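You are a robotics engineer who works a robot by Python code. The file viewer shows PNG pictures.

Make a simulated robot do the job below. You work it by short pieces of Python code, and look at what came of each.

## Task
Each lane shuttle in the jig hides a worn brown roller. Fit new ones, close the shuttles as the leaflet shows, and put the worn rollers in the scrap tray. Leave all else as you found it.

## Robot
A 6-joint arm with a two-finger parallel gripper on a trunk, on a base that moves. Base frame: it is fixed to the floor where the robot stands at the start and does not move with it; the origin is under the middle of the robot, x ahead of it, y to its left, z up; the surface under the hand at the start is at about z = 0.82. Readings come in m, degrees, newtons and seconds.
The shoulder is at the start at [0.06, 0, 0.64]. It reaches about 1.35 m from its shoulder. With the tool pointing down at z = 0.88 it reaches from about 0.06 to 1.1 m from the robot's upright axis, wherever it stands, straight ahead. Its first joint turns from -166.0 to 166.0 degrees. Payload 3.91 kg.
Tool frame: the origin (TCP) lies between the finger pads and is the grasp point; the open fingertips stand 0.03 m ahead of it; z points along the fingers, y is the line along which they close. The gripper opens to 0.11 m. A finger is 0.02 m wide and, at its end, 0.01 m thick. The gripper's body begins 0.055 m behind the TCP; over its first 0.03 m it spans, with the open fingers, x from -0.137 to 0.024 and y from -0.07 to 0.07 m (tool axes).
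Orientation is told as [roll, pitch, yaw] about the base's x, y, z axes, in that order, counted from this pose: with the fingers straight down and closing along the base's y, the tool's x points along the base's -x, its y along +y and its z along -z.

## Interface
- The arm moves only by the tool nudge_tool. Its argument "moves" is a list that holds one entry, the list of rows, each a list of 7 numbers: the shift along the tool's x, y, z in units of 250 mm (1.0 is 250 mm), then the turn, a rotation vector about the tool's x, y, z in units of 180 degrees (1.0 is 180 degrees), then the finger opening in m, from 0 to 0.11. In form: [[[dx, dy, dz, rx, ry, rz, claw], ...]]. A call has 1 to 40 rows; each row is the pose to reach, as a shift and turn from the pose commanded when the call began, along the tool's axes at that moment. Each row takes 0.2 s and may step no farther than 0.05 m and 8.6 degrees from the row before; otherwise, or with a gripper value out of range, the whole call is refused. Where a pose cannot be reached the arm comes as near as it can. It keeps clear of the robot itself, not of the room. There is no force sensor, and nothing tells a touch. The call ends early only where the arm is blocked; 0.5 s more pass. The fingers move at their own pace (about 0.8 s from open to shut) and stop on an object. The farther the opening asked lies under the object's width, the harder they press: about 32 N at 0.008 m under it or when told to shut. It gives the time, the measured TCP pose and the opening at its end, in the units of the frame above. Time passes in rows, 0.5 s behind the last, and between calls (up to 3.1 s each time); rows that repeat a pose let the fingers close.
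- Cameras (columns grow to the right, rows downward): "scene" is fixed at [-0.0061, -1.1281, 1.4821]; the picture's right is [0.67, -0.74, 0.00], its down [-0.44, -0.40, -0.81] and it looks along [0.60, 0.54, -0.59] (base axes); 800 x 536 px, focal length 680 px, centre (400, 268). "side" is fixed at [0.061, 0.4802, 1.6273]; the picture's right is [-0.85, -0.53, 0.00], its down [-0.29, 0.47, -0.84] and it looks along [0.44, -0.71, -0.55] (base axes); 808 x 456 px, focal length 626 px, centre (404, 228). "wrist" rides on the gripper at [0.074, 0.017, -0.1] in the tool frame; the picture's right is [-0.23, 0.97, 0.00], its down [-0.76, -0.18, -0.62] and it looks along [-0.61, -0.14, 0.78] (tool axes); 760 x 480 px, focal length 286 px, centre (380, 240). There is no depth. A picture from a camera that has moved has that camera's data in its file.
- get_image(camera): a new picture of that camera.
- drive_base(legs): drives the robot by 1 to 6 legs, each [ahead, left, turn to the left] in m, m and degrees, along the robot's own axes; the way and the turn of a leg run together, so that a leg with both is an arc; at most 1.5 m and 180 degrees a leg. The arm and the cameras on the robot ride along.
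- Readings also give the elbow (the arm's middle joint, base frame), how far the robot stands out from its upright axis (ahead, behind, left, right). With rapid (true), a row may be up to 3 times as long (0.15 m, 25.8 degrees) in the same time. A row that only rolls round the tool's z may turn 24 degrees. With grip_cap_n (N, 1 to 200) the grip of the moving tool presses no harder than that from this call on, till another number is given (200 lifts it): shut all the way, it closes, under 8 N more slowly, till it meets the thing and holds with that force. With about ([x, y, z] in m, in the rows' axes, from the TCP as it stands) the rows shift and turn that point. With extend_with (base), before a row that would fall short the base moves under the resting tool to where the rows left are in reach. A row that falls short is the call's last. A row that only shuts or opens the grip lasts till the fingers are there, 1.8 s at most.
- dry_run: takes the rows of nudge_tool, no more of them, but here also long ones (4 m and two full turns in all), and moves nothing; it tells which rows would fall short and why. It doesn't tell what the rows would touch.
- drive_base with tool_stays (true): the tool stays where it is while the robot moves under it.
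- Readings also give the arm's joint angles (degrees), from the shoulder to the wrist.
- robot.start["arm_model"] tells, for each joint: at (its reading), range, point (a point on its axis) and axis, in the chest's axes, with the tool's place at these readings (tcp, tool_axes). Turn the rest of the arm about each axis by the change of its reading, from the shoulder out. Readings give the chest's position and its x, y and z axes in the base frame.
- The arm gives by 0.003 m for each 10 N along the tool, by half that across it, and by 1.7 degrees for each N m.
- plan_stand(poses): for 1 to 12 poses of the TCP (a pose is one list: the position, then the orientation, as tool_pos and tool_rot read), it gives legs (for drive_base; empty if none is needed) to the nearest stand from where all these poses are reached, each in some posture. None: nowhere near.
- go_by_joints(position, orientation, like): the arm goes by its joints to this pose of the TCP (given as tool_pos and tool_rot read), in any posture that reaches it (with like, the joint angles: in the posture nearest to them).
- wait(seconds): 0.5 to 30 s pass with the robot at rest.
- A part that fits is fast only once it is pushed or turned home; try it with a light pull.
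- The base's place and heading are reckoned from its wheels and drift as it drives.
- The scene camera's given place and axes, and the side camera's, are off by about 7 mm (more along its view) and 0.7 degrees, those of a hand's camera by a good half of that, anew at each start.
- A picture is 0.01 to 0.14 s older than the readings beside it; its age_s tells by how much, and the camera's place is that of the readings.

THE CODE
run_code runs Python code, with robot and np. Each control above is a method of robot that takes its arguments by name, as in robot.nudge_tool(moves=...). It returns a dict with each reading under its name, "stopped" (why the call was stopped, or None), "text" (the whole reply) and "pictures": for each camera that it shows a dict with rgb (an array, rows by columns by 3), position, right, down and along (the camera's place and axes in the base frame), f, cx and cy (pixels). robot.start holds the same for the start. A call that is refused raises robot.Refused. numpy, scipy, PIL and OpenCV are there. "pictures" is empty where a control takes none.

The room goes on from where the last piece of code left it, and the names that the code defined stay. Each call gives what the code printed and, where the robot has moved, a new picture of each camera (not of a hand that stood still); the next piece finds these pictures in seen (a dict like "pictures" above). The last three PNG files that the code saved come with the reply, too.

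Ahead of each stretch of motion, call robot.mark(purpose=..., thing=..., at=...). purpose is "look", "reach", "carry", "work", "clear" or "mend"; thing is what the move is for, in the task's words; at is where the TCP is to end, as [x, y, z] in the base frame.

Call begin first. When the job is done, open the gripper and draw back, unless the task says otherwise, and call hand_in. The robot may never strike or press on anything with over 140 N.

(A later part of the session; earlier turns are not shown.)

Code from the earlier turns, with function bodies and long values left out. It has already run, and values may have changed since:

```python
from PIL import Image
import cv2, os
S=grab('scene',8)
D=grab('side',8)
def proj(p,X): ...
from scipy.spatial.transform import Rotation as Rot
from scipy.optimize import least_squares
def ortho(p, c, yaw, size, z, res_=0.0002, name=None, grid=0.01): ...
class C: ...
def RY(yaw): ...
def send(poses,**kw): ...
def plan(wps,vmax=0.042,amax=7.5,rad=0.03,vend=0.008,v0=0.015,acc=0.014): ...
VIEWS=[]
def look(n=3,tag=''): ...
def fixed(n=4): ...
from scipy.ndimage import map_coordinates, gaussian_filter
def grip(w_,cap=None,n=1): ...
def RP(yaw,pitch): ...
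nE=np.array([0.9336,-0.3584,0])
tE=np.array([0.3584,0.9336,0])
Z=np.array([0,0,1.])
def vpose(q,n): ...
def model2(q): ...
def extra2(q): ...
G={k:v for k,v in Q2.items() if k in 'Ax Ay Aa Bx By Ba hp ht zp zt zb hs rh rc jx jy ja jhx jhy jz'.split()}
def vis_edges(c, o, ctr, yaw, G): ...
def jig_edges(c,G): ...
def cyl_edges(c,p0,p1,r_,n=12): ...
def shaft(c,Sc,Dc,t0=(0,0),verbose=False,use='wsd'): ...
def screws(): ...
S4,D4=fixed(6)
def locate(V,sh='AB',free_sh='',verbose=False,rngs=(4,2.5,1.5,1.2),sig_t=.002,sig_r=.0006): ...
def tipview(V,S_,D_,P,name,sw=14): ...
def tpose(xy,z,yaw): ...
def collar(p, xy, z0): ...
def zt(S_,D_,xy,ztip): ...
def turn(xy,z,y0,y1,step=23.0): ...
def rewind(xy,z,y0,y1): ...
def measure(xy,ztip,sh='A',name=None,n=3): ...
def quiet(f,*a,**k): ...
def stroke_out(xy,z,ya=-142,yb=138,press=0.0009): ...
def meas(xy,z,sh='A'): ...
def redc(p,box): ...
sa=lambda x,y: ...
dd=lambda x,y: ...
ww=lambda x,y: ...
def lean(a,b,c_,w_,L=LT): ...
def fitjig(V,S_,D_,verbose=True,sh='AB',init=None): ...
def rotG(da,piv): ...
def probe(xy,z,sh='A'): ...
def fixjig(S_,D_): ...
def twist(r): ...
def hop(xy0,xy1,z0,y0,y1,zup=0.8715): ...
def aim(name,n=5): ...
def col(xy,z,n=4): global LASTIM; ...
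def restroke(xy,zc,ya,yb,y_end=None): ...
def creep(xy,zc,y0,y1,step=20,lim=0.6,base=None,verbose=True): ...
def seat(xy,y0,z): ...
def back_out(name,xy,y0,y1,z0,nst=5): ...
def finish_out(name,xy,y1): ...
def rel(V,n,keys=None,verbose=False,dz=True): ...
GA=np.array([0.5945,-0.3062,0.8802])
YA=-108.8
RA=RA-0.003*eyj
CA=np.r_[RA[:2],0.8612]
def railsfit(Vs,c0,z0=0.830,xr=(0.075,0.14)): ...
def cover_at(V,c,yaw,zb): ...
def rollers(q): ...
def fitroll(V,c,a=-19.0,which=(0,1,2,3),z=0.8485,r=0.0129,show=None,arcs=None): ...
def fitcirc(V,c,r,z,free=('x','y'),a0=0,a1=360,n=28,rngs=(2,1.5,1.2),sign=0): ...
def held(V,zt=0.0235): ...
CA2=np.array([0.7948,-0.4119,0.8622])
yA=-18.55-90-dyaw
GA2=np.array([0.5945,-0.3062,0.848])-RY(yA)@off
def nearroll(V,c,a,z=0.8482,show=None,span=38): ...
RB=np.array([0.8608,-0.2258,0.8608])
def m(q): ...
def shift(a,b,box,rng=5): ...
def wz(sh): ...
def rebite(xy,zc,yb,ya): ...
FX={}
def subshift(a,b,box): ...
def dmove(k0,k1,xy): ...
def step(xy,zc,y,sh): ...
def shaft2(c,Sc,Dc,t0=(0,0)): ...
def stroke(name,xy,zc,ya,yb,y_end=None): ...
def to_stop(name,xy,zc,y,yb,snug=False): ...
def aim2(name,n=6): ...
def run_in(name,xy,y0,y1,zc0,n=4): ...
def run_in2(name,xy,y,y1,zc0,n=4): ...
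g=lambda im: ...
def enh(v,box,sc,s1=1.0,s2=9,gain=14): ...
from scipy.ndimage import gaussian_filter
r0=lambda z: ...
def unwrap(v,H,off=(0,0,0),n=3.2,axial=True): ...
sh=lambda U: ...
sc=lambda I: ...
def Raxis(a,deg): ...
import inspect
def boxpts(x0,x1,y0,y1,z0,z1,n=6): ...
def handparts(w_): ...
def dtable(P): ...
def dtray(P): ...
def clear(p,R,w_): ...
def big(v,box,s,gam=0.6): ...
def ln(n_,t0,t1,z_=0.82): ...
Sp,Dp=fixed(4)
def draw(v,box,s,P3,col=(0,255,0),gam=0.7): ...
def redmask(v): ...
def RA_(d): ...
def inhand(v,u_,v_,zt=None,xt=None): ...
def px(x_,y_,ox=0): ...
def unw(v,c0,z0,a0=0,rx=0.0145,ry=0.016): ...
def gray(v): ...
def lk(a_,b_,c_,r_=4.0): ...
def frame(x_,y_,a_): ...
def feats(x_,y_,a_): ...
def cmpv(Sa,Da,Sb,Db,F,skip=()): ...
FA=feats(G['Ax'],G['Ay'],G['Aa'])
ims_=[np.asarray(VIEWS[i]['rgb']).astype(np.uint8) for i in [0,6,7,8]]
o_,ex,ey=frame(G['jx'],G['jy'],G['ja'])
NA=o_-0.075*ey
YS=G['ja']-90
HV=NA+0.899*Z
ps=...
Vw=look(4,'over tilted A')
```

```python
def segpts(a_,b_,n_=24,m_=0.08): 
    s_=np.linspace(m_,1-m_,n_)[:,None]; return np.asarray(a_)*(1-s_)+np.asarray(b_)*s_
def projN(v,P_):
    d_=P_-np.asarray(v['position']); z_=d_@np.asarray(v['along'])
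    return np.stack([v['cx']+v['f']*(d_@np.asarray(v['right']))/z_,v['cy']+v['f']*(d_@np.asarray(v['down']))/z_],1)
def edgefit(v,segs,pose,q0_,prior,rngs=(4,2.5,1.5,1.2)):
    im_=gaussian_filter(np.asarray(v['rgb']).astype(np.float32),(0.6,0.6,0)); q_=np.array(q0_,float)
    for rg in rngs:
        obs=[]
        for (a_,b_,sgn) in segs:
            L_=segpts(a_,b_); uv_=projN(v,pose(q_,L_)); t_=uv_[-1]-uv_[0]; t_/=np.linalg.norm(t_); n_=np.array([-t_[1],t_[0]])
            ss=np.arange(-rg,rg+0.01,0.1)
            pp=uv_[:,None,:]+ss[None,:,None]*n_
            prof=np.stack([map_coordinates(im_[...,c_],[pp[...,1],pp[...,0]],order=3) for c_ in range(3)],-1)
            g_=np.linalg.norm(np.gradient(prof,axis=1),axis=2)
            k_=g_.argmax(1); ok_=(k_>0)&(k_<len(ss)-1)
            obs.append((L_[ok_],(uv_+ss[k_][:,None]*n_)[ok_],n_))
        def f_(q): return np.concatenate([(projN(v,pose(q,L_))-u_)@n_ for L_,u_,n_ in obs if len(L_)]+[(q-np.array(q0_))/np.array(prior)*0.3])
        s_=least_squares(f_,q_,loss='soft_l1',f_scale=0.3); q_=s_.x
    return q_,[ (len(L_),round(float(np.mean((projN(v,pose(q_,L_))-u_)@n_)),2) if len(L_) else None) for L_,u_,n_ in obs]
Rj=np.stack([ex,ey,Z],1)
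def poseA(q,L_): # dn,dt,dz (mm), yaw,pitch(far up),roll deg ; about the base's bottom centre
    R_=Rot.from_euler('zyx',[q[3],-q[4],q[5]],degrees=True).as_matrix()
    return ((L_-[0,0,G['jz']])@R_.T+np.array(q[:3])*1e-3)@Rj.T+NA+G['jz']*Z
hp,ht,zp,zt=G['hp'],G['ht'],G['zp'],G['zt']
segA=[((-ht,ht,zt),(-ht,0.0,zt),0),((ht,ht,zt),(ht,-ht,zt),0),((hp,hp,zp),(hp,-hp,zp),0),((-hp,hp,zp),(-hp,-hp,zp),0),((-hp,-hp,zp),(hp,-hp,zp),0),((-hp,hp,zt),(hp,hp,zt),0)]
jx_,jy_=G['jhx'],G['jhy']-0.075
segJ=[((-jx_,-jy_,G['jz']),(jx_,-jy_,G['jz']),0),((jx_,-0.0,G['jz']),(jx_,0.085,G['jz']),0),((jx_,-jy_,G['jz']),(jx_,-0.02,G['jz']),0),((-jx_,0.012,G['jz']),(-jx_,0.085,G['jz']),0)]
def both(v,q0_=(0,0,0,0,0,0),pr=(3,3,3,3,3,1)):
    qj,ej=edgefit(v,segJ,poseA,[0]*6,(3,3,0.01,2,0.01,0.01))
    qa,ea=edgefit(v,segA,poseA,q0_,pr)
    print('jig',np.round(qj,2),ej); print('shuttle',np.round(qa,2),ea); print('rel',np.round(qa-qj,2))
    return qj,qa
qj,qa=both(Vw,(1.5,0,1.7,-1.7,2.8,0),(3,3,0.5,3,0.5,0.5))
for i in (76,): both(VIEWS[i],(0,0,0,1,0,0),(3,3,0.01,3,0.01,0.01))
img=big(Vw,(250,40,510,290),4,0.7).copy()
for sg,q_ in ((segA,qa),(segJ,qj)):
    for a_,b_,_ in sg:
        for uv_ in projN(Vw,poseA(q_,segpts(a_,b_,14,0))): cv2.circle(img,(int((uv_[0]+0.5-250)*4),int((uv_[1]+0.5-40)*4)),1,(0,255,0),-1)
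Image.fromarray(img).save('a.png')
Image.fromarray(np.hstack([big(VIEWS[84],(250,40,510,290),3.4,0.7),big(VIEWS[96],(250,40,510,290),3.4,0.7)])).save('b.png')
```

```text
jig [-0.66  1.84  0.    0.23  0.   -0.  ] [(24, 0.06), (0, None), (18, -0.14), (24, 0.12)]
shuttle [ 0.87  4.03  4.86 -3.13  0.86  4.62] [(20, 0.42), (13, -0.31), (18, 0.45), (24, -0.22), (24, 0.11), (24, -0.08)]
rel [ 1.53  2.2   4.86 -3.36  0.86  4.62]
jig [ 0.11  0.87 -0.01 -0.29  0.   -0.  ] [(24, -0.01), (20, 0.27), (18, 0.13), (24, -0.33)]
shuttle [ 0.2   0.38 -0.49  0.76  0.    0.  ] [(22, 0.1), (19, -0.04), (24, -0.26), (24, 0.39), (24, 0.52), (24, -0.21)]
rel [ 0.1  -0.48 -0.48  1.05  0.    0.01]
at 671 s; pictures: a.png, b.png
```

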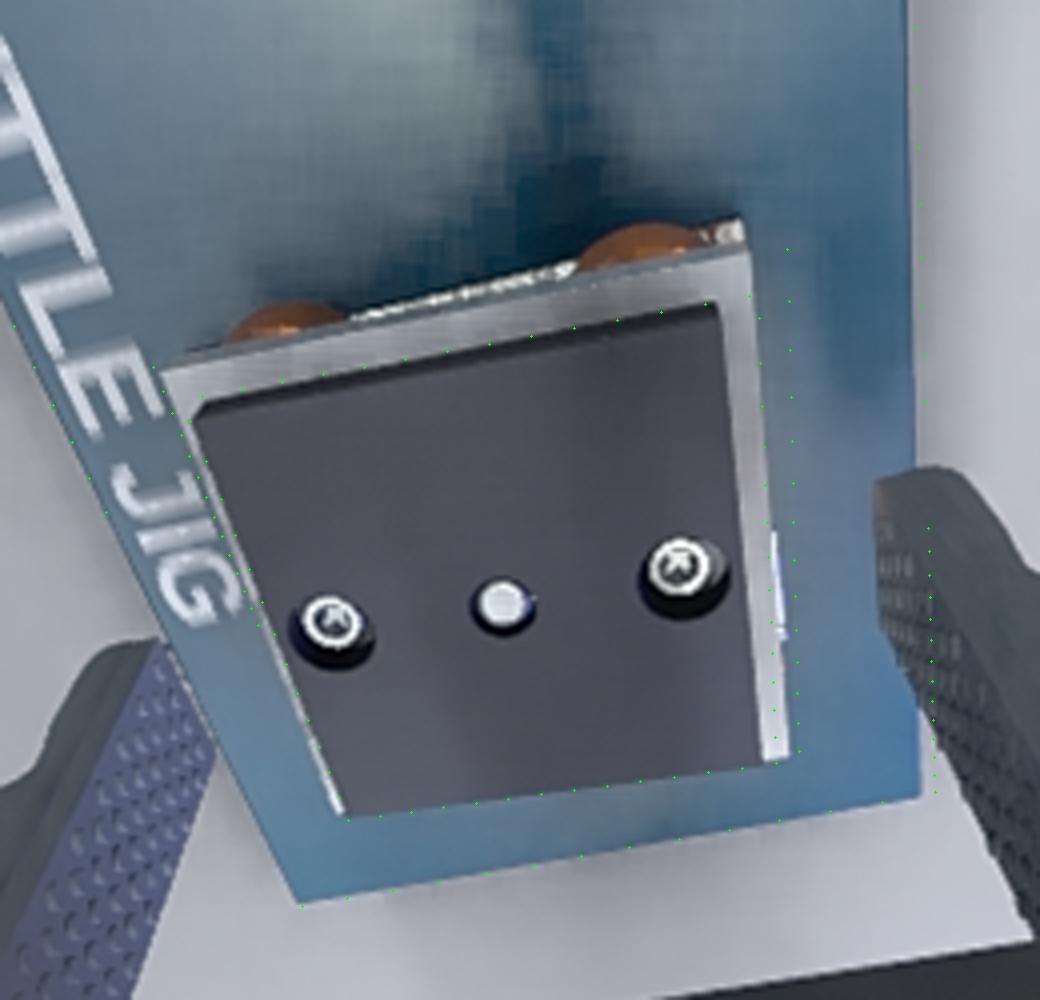

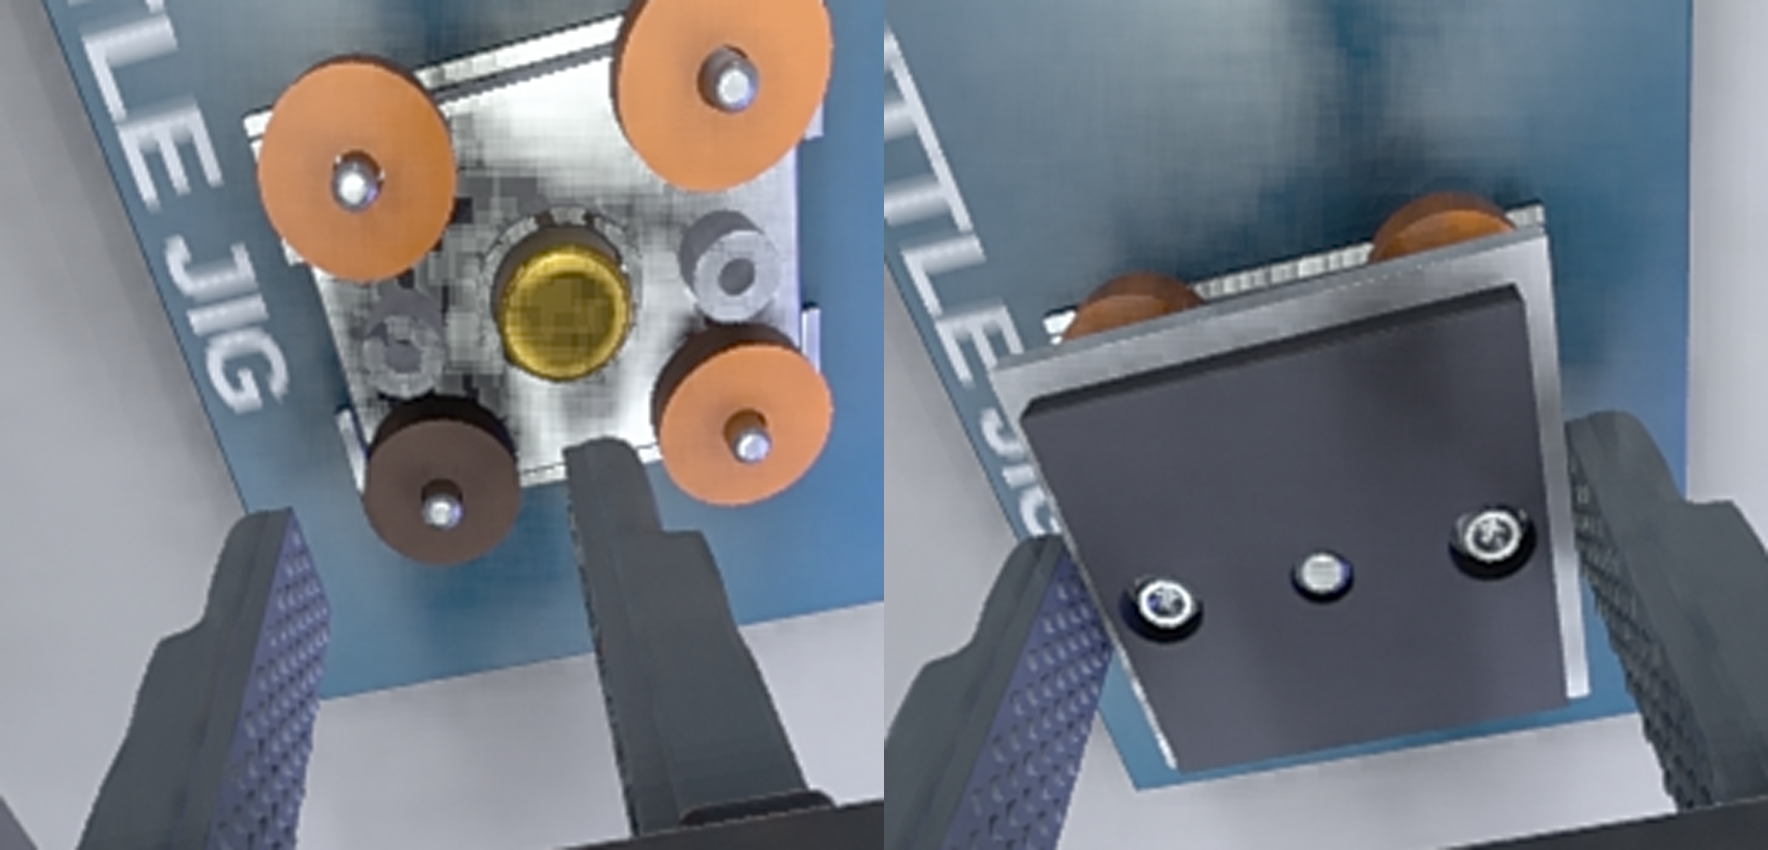

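```python
def both(v,qj0,rel0,pr):
    qj,ej=edgefit(v,segJ,poseA,qj0,(3,3,1.0,2,0.001,0.001),rngs=(3,2,1.5,1.2))
    qa,ea=edgefit(v,segA,poseA,qj+np.array(rel0),pr,rngs=(2.5,1.8,1.5,1.2))
    print('jig',np.round(qj,2),ej); print('shuttle',np.round(qa,2),ea); print('rel',np.round(qa-qj,2))
    return qj,qa
qj,qa=both(Vw,(-2,1,0,0,0,0),(1.3,0,1.7,-1.7,2.8,0),(3,3,0.05,3,0.05,0.05))
qj2,qa2=both(Vw,(-2,1,0,0,0,0),(1.3,0,1.7,-1.7,2.8,0),(3,3,1,3,1,0.05))
both(VIEWS[76],(0,0.8,0,0,0,0),(0,0,0,1,0,0),(3,3,1,3,1,0.05))
img=big(Vw,(250,40,510,290),4,0.7).copy()
for sg,q_ in ((segA,qa),(segJ,qj)):
    for a_,b_,_ in sg:
        for uv_ in projN(Vw,poseA(q_,segpts(a_,b_,14,0))): cv2.circle(img,(int((uv_[0]+0.5-250)*4),int((uv_[1]+0.5-40)*4)),2,(0,255,0),-1)
Image.fromarray(img).save('a.png')
ortho(VIEWS[84],NA[:2],G['ja'],(0.1,0.1),0.835,res_=0.0001,name='b.png',grid=0.005)
print(Vw['tp'],Vw['raw'] if not isinstance(Vw['raw'],dict) else {k_:Vw['raw'][k_] for k_ in ('position',)}, Vw['position'])
```

```text
jig [-1.95  0.87 -1.15 -0.52 -0.    0.  ] [(24, -0.01), (19, -0.08), (17, 0.27), (24, -0.01)]
shuttle [-0.48 -0.14 -0.27 -1.78  2.9   0.01] [(21, 0.18), (20, 0.02), (24, -0.01), (24, -0.08), (24, 0.04), (24, -0.02)]
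rel [ 1.47 -1.01  0.88 -1.26  2.9   0.01]
jig [-1.95  0.87 -1.15 -0.52 -0.    0.  ] [(24, -0.01), (19, -0.08), (17, 0.27), (24, -0.01)]
shuttle [-0.34 -0.13 -0.25 -1.69  3.27  0.02] [(21, 0.09), (20, 0.03), (24, 0.08), (24, -0.11), (24, 0.04), (24, -0.02)]
rel [ 1.62 -1.    0.9  -1.18  3.27  0.02]
jig [ 0.16  0.35 -0.56 -0.16 -0.    0.  ] [(24, 0.0), (20, -0.08), (18, 0.18), (24, -0.0)]
shuttle [ 0.06  0.02 -1.46  0.79 -0.15  0.02] [(22, -0.12), (18, -0.08), (24, 0.1), (24, -0.05), (24, 0.03), (24, -0.02)]
rel [-0.11 -0.33 -0.9   0.95 -0.15  0.02]
[ 0.5942 -0.3063  0.899 ] {'position': array([ 0.6364, -0.2423,  0.9999])} [ 0.6347 -0.2459  0.9959]
at 671 s; pictures: a.png, b.png
```

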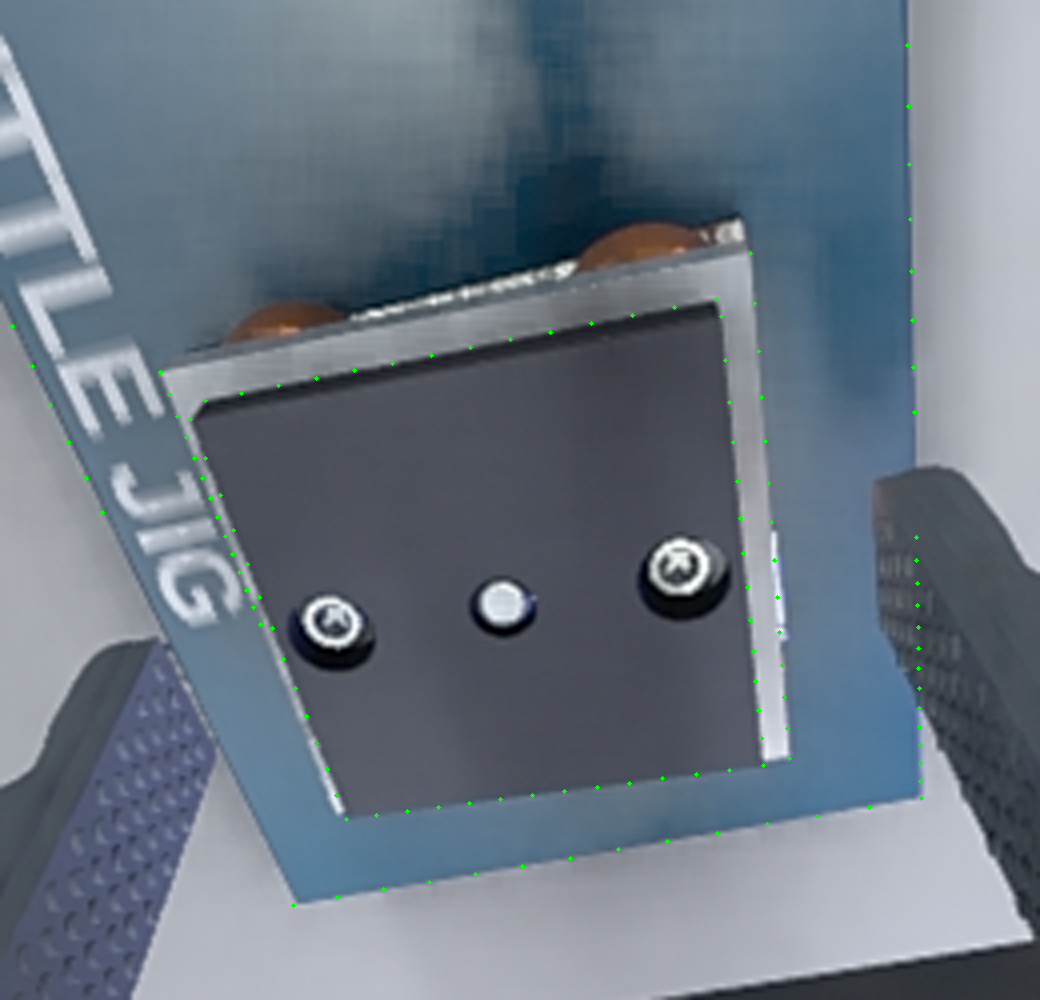

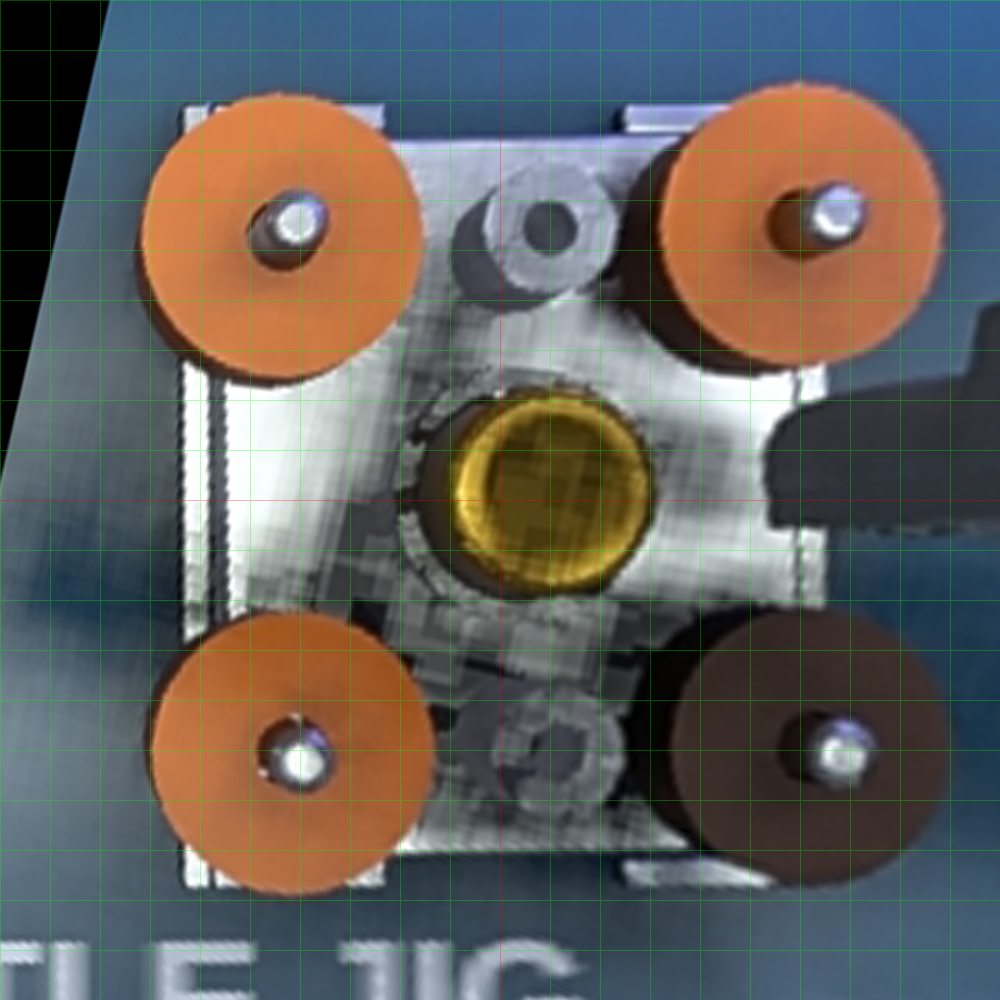

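```python
Pv=NA-0.0356*ex+G['jz']*Z
def tilted(deg,off=(0,0,0),zt_=0.8795,dy=0.0):
    Rt=Raxis(ey,-deg)
    p_=Pv+Rt@(NA+zt_*Z-Pv)+1e-3*(off[0]*ex+off[1]*ey+off[2]*Z)
    return p_,Rt@RY(YS+dy)
p_,R_=tilted(3.1,(-0.3,0,0),dy=-0.2)
print(np.round(p_,4), 'far finger up?',np.round((R_@np.array([0,0.04,0.03])),4),np.round((R_@np.array([0,-0.04,0.03])),4))
p1_,R1_=tilted(2.0,(-0.3,0,8),dy=-0.2)
r=send([(p1_,R1_,0.084),(p_+0.002*Z,R_,0.082),(p_,R_,0.082)])
Vx=look(4,'at tilted A')
qj,qa=both(Vx,(-0.5,0.6,-0.8,-0.3,0,0),(1.5,-1.0,0.9,-1.2,3.1,0),(3,3,1,3,1,0.05))
img=big(Vx,(230,30,530,300),4,0.7).copy()
for sg,q_ in ((segA,qa),(segJ,qj)):
    for a_,b_,_ in sg:
        for uv_ in projN(Vx,poseA(q_,segpts(a_,b_,14,0))): cv2.circle(img,(int((uv_[0]+0.5-230)*4),int((uv_[1]+0.5-30)*4)),2,(0,255,0),-1)
Image.fromarray(img).save('a.png')
```

```text
[ 0.5914 -0.3053  0.8814] far finger up? [ 0.0391 -0.0141 -0.0278] [-0.036   0.013  -0.0321]
t 671.5 cmd [ 0.5914 -0.3053  0.8814] [   3.1     0.01 -109.85] err mm [ 0.9 -0.4  0.9] rot [2.9, -0.1, -109.7] w 0.0819 stopped None
cam given in cmd tool frame [ 0.0734  0.0173 -0.0995] [ 0.29 -0.13 -0.03]
jig [-1.31  0.66 -0.54 -0.19  0.    0.  ] [(24, 0.0), (19, -0.0), (12, -0.01), (24, -0.01)]
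shuttle [ 0.17 -0.43  0.49 -1.56  3.25  0.01] [(22, 0.15), (24, -0.15), (24, 0.15), (24, -0.15), (24, 0.02), (24, -0.01)]
rel [ 1.48 -1.09  1.03 -1.37  3.25  0.01]
at 672 s; pictures: scene, wrist, side, a.png
```

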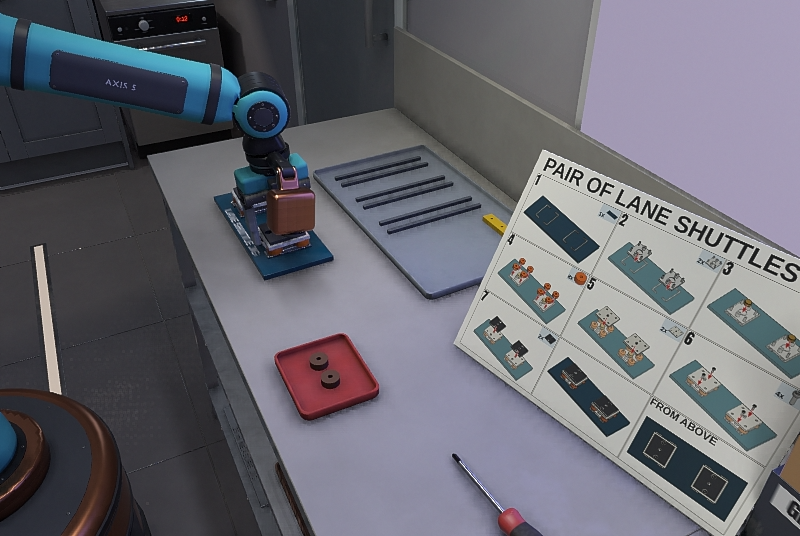

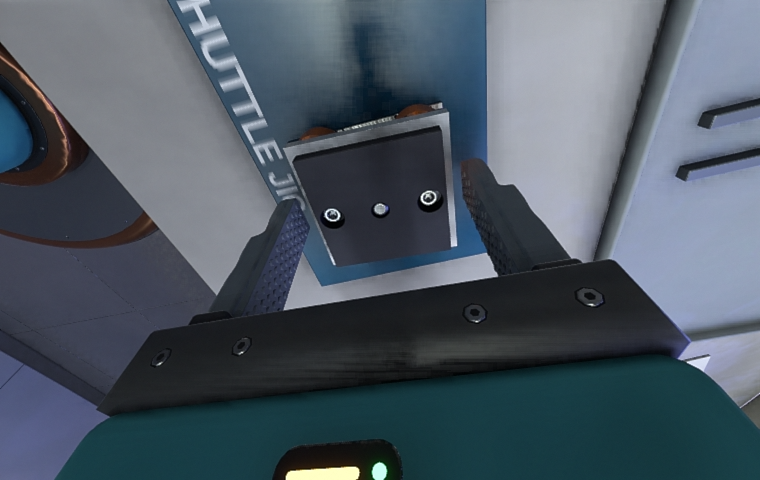

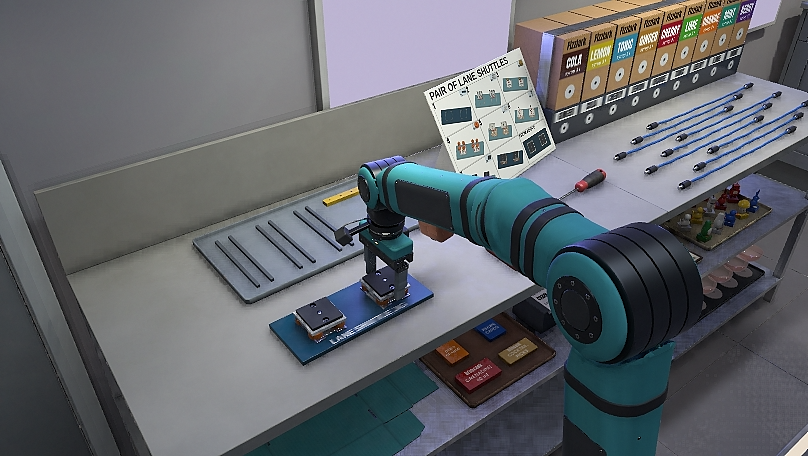

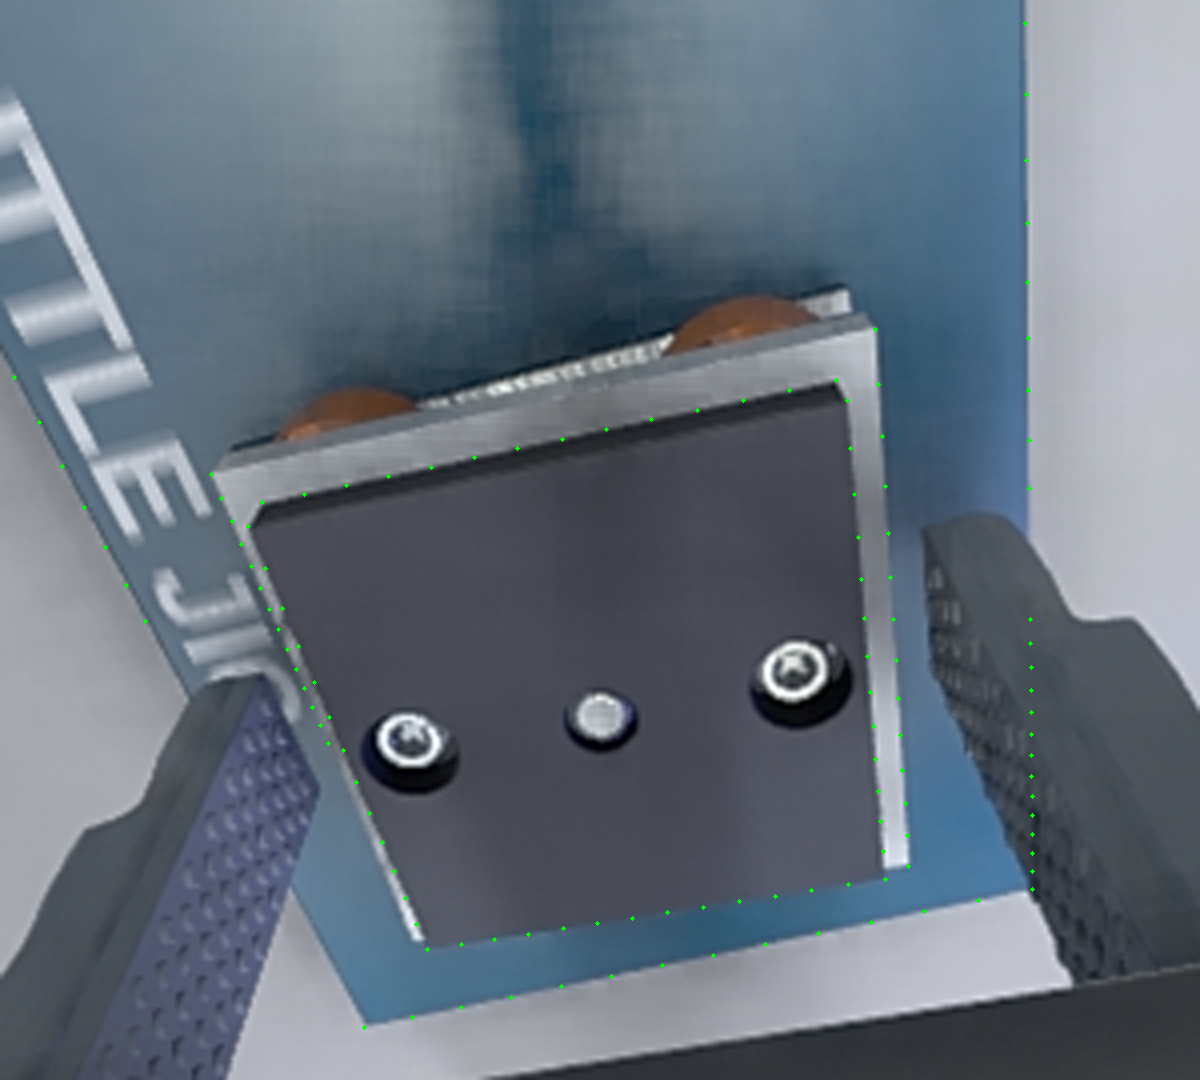

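```python
r=grip(0.0,cap=10)
Vy=look(4,'A gripped to seat')
qj,qa=both(Vy,(-1.3,0.66,-0.54,-0.2,0,0),(1.0,-1.0,1.0,-0.3,3.2,0),(3,3,1,3,1,0.05))
def showA(v,qj,qa,name='a.png'):
    img=big(v,(230,30,530,300),4,0.7).copy()
    for sg,q_ in ((segA,qa),(segJ,qj)):
        for a_,b_,_ in sg:
            for uv_ in projN(v,poseA(q_,segpts(a_,b_,14,0))): cv2.circle(img,(int((uv_[0]+0.5-230)*4),int((uv_[1]+0.5-30)*4)),2,(0,255,0),-1)
    Image.fromarray(img).save(name)
showA(Vy,qj,qa)
```

```text
t 672.9 cmd [ 0.5914 -0.3053  0.8814] [   3.1     0.01 -109.85] err mm [ 1.3 -0.4  1.2] rot [2.9, -0.2, -109.7] w 0.0718 stopped None
cam given in cmd tool frame [ 0.0744  0.018  -0.1011] [ 0.4  -0.25 -0.16]
jig [-1.74  0.92 -0.68 -0.39 -0.    0.  ] [(24, -0.0), (19, -0.05), (13, 0.28), (24, -0.02)]
shuttle [-0.31 -0.43  0.28 -1.44  3.4  -0.02] [(23, 0.14), (24, -0.15), (24, 0.12), (24, -0.13), (24, -0.02), (24, 0.01)]
rel [ 1.43 -1.35  0.96 -1.06  3.4  -0.02]
at 673 s; pictures: scene, wrist, side, a.png
```

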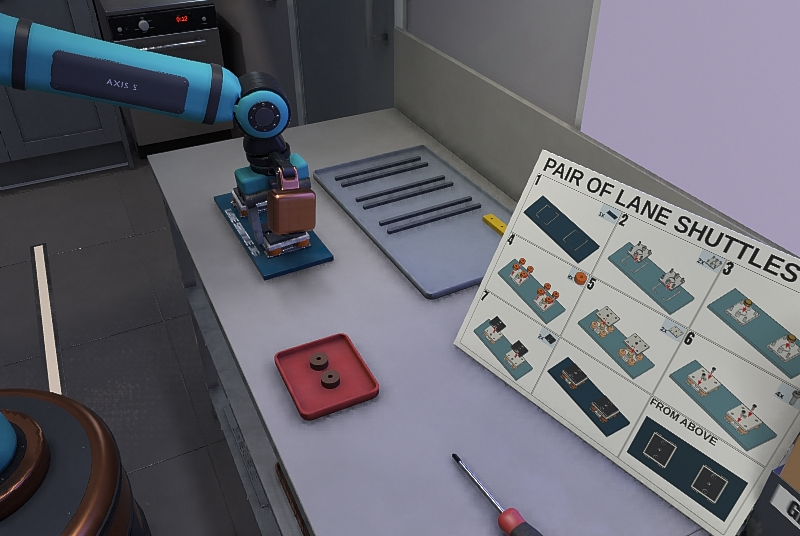

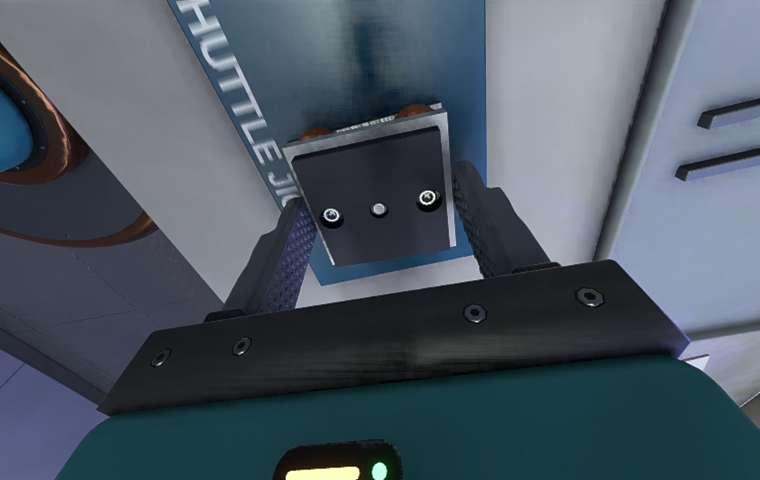

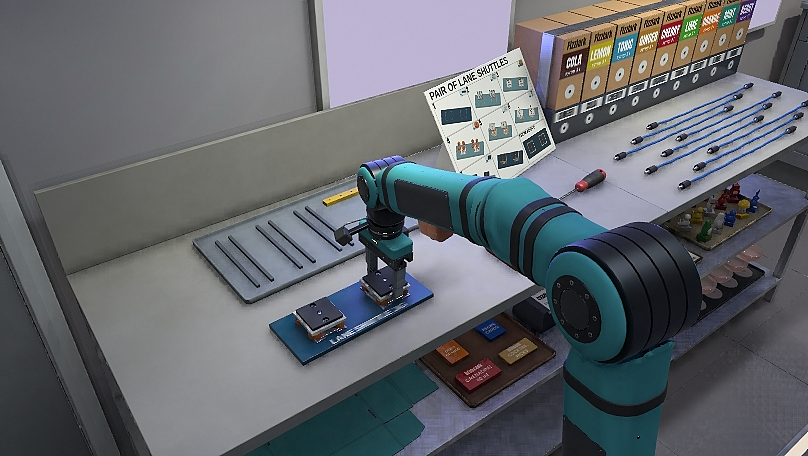

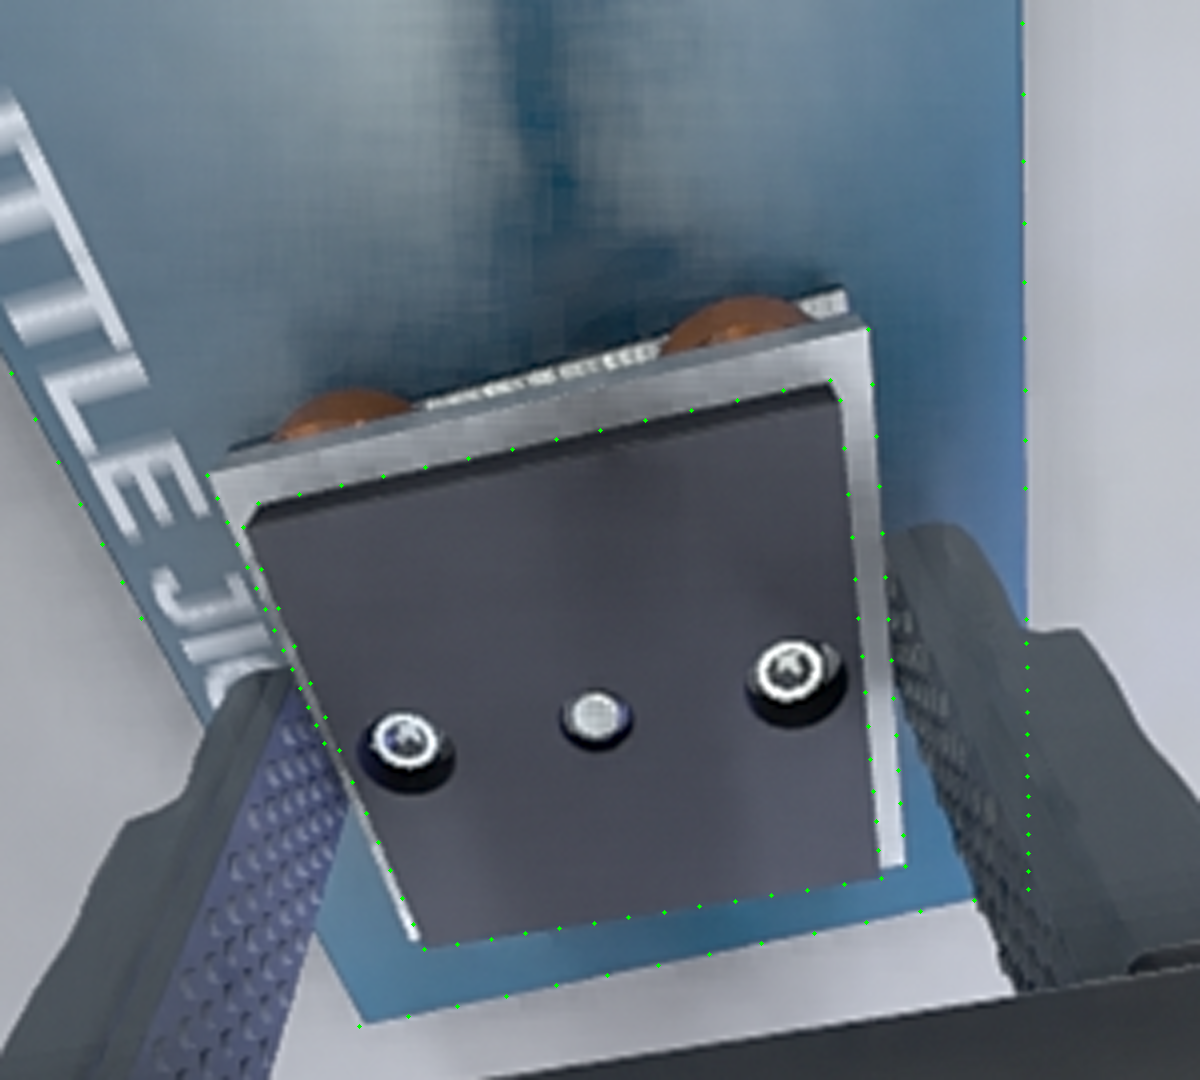

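```python
OFFA=np.array([-0.3-1.7,1.1,0.0]); DY=-0.2+1.15
p1_,R1_=tilted(3.1,(-0.9,0.3,1.0),dy=0.2)
p2_,R2_=tilted(3.1,OFFA+[0,0,0.8],dy=DY)
r=send([(p1_,R1_,0.0),(p2_,R2_,0.0)])
Vz=look(4,'A shifted')
qj,qa=both(Vz,(-1.5,0.8,-0.6,-0.3,0,0),(-0.3,0,1.7,0,3.3,0),(3,3,1,3,1,0.05))
showA(Vz,qj,qa)
```

```text
t 673.7 cmd [ 0.5902 -0.3037  0.8822] [   3.1    -0.05 -108.7 ] err mm [1.3 0.2 1. ] rot [2.9, -0.2, -108.7] w 0.0718 stopped None
cam given in cmd tool frame [ 0.0738  0.0185 -0.0995] [ 0.42 -0.19 -0.  ]
jig [-2.07  1.27  0.06 -0.03  0.    0.  ] [(24, 0.0), (19, -0.01), (16, 0.03), (24, -0.01)]
shuttle [-2.02  0.67  1.05 -0.27  3.35 -0.  ] [(23, 0.17), (24, -0.15), (24, 0.14), (24, -0.16), (24, 0.01), (24, -0.0)]
rel [ 0.06 -0.61  0.99 -0.24  3.35 -0.  ]
at 674 s; pictures: scene, wrist, side, a.png
```

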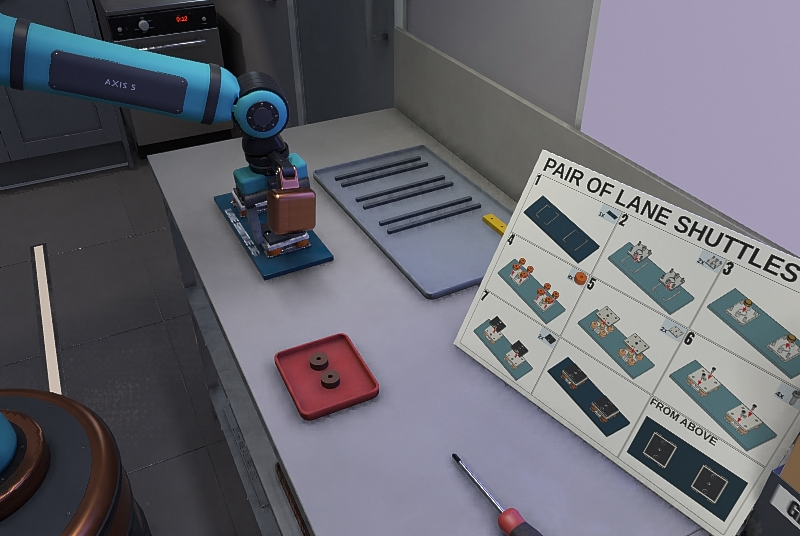

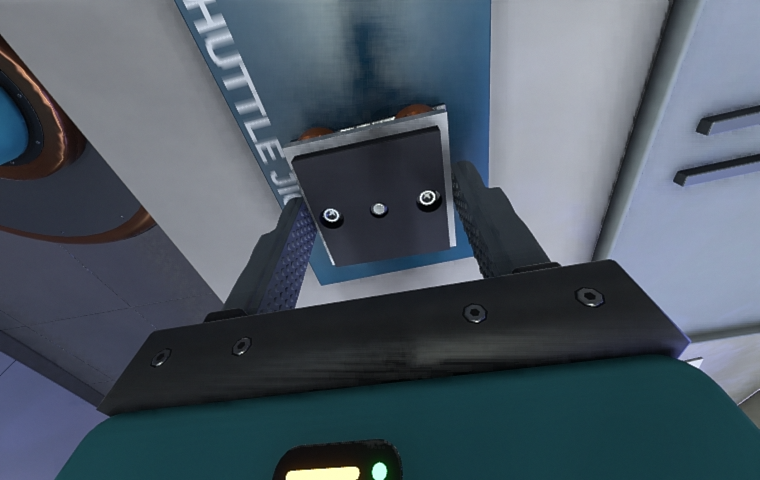

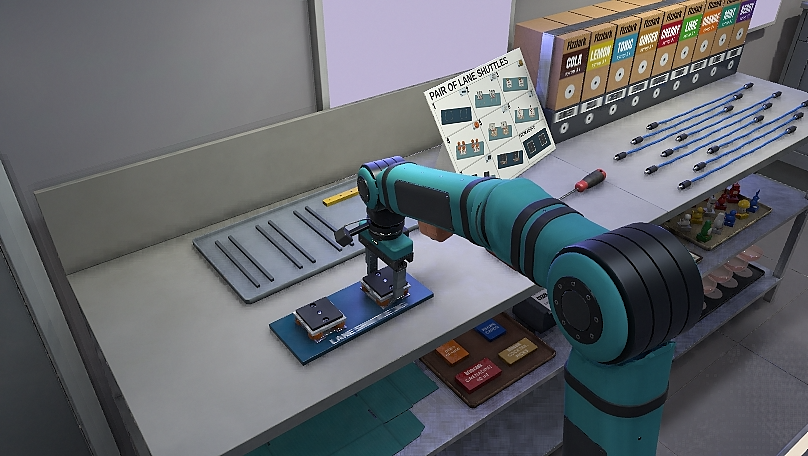

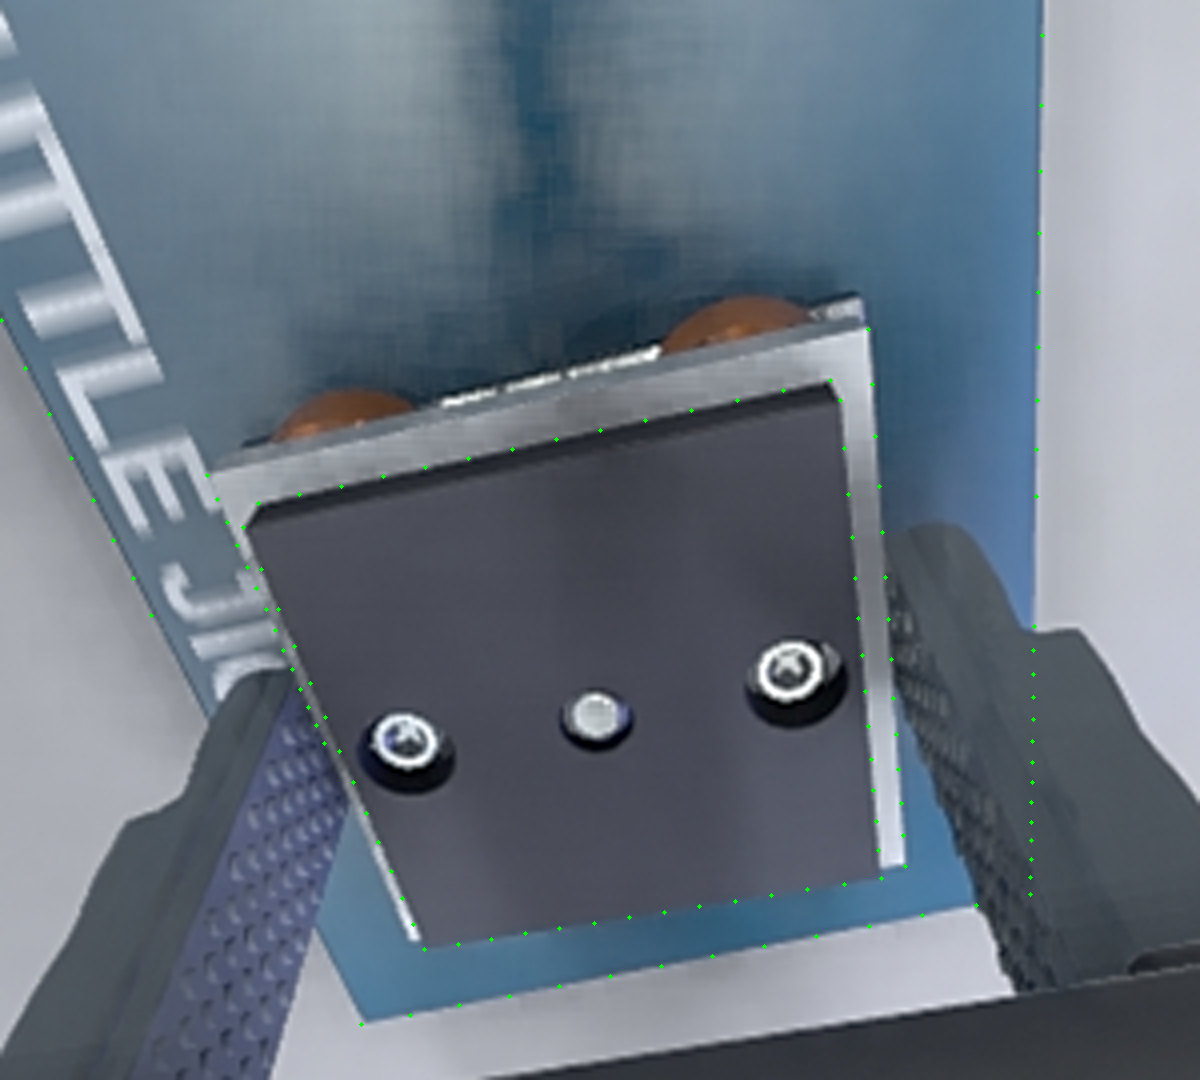

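```python
OFFB=OFFA+[-0.3,0.5,0]; DY2=DY+0.2
ps=[tilted(2.6,OFFB+[0,0,0.7],dy=DY2)+(0.0,),tilted(1.2,OFFB+[0,0,0.5],dy=DY2)+(0.0,),tilted(-0.2,OFFB+[0,0,0.0],dy=DY2)+(0.0,)]
r=send(ps)
Vz2=look(4,'A levelled')
qj,qa=both(Vz2,(-2.0,1.3,0,0,0,0),(-0.3,0,-0.8,0,0,0),(3,3,1,3,1,0.05))
showA(Vz2,qj,qa)
Sg,Dg=fixed(4)
_=cmpv(S,D,Sg,Dg,{q_:FA[q_] for q_ in ('nl','nr','fl','fr','c')})
```

```text
t 674.6 cmd [ 0.5927 -0.3041  0.8794] [  -0.2    0.  -108.5] err mm [ 1.3 -1.1  1.5] rot [-0.4, 0.0, -108.7] w 0.0718 stopped None
cam given in cmd tool frame [ 0.0717  0.0191 -0.1008] [ 0.32 -0.02  0.05]
jig [-2.1   1.43 -0.94 -0.02 -0.    0.  ] [(24, -0.0), (19, -0.03), (14, 0.1), (24, -0.01)]
shuttle [-2.24  1.2  -1.72 -0.06  0.22 -0.  ] [(22, 0.14), (21, 0.05), (24, 0.04), (24, -0.14), (24, -0.01), (24, 0.0)]
rel [-0.14 -0.24 -0.78 -0.04  0.22 -0.  ]
nl  S [-0.5   0.32] e9.2 D [0.47 0.14] e5.5 -> dn,dt,dz mm [-1.  -0.5 -0. ] res [0.08]
nr  S [ 0.42 -0.  ] e4.5 D [-0.04 -0.34] e4.0 -> dn,dt,dz mm [ 0.6 -0.4  0.1] res [0.05]
fl  S [ 0.15 -1.86] e5.7 D [-0.26  0.14] e5.6 -> dn,dt,dz mm [0.2 1.4 1.8] res [1.05]
fr  S [ 0.35 -0.02] e15.1 D [-3.57  0.96] e12.4 -> dn,dt,dz mm [ 3.   5.6 -3.1] res [0.91]
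c  S [-0.98 -0.07] e3.0 D [0.04 0.03] e8.5 -> dn,dt,dz mm [-1.3  0.5  0.6] res [0.3]
at 675 s; pictures: scene, wrist, side, a.png
```

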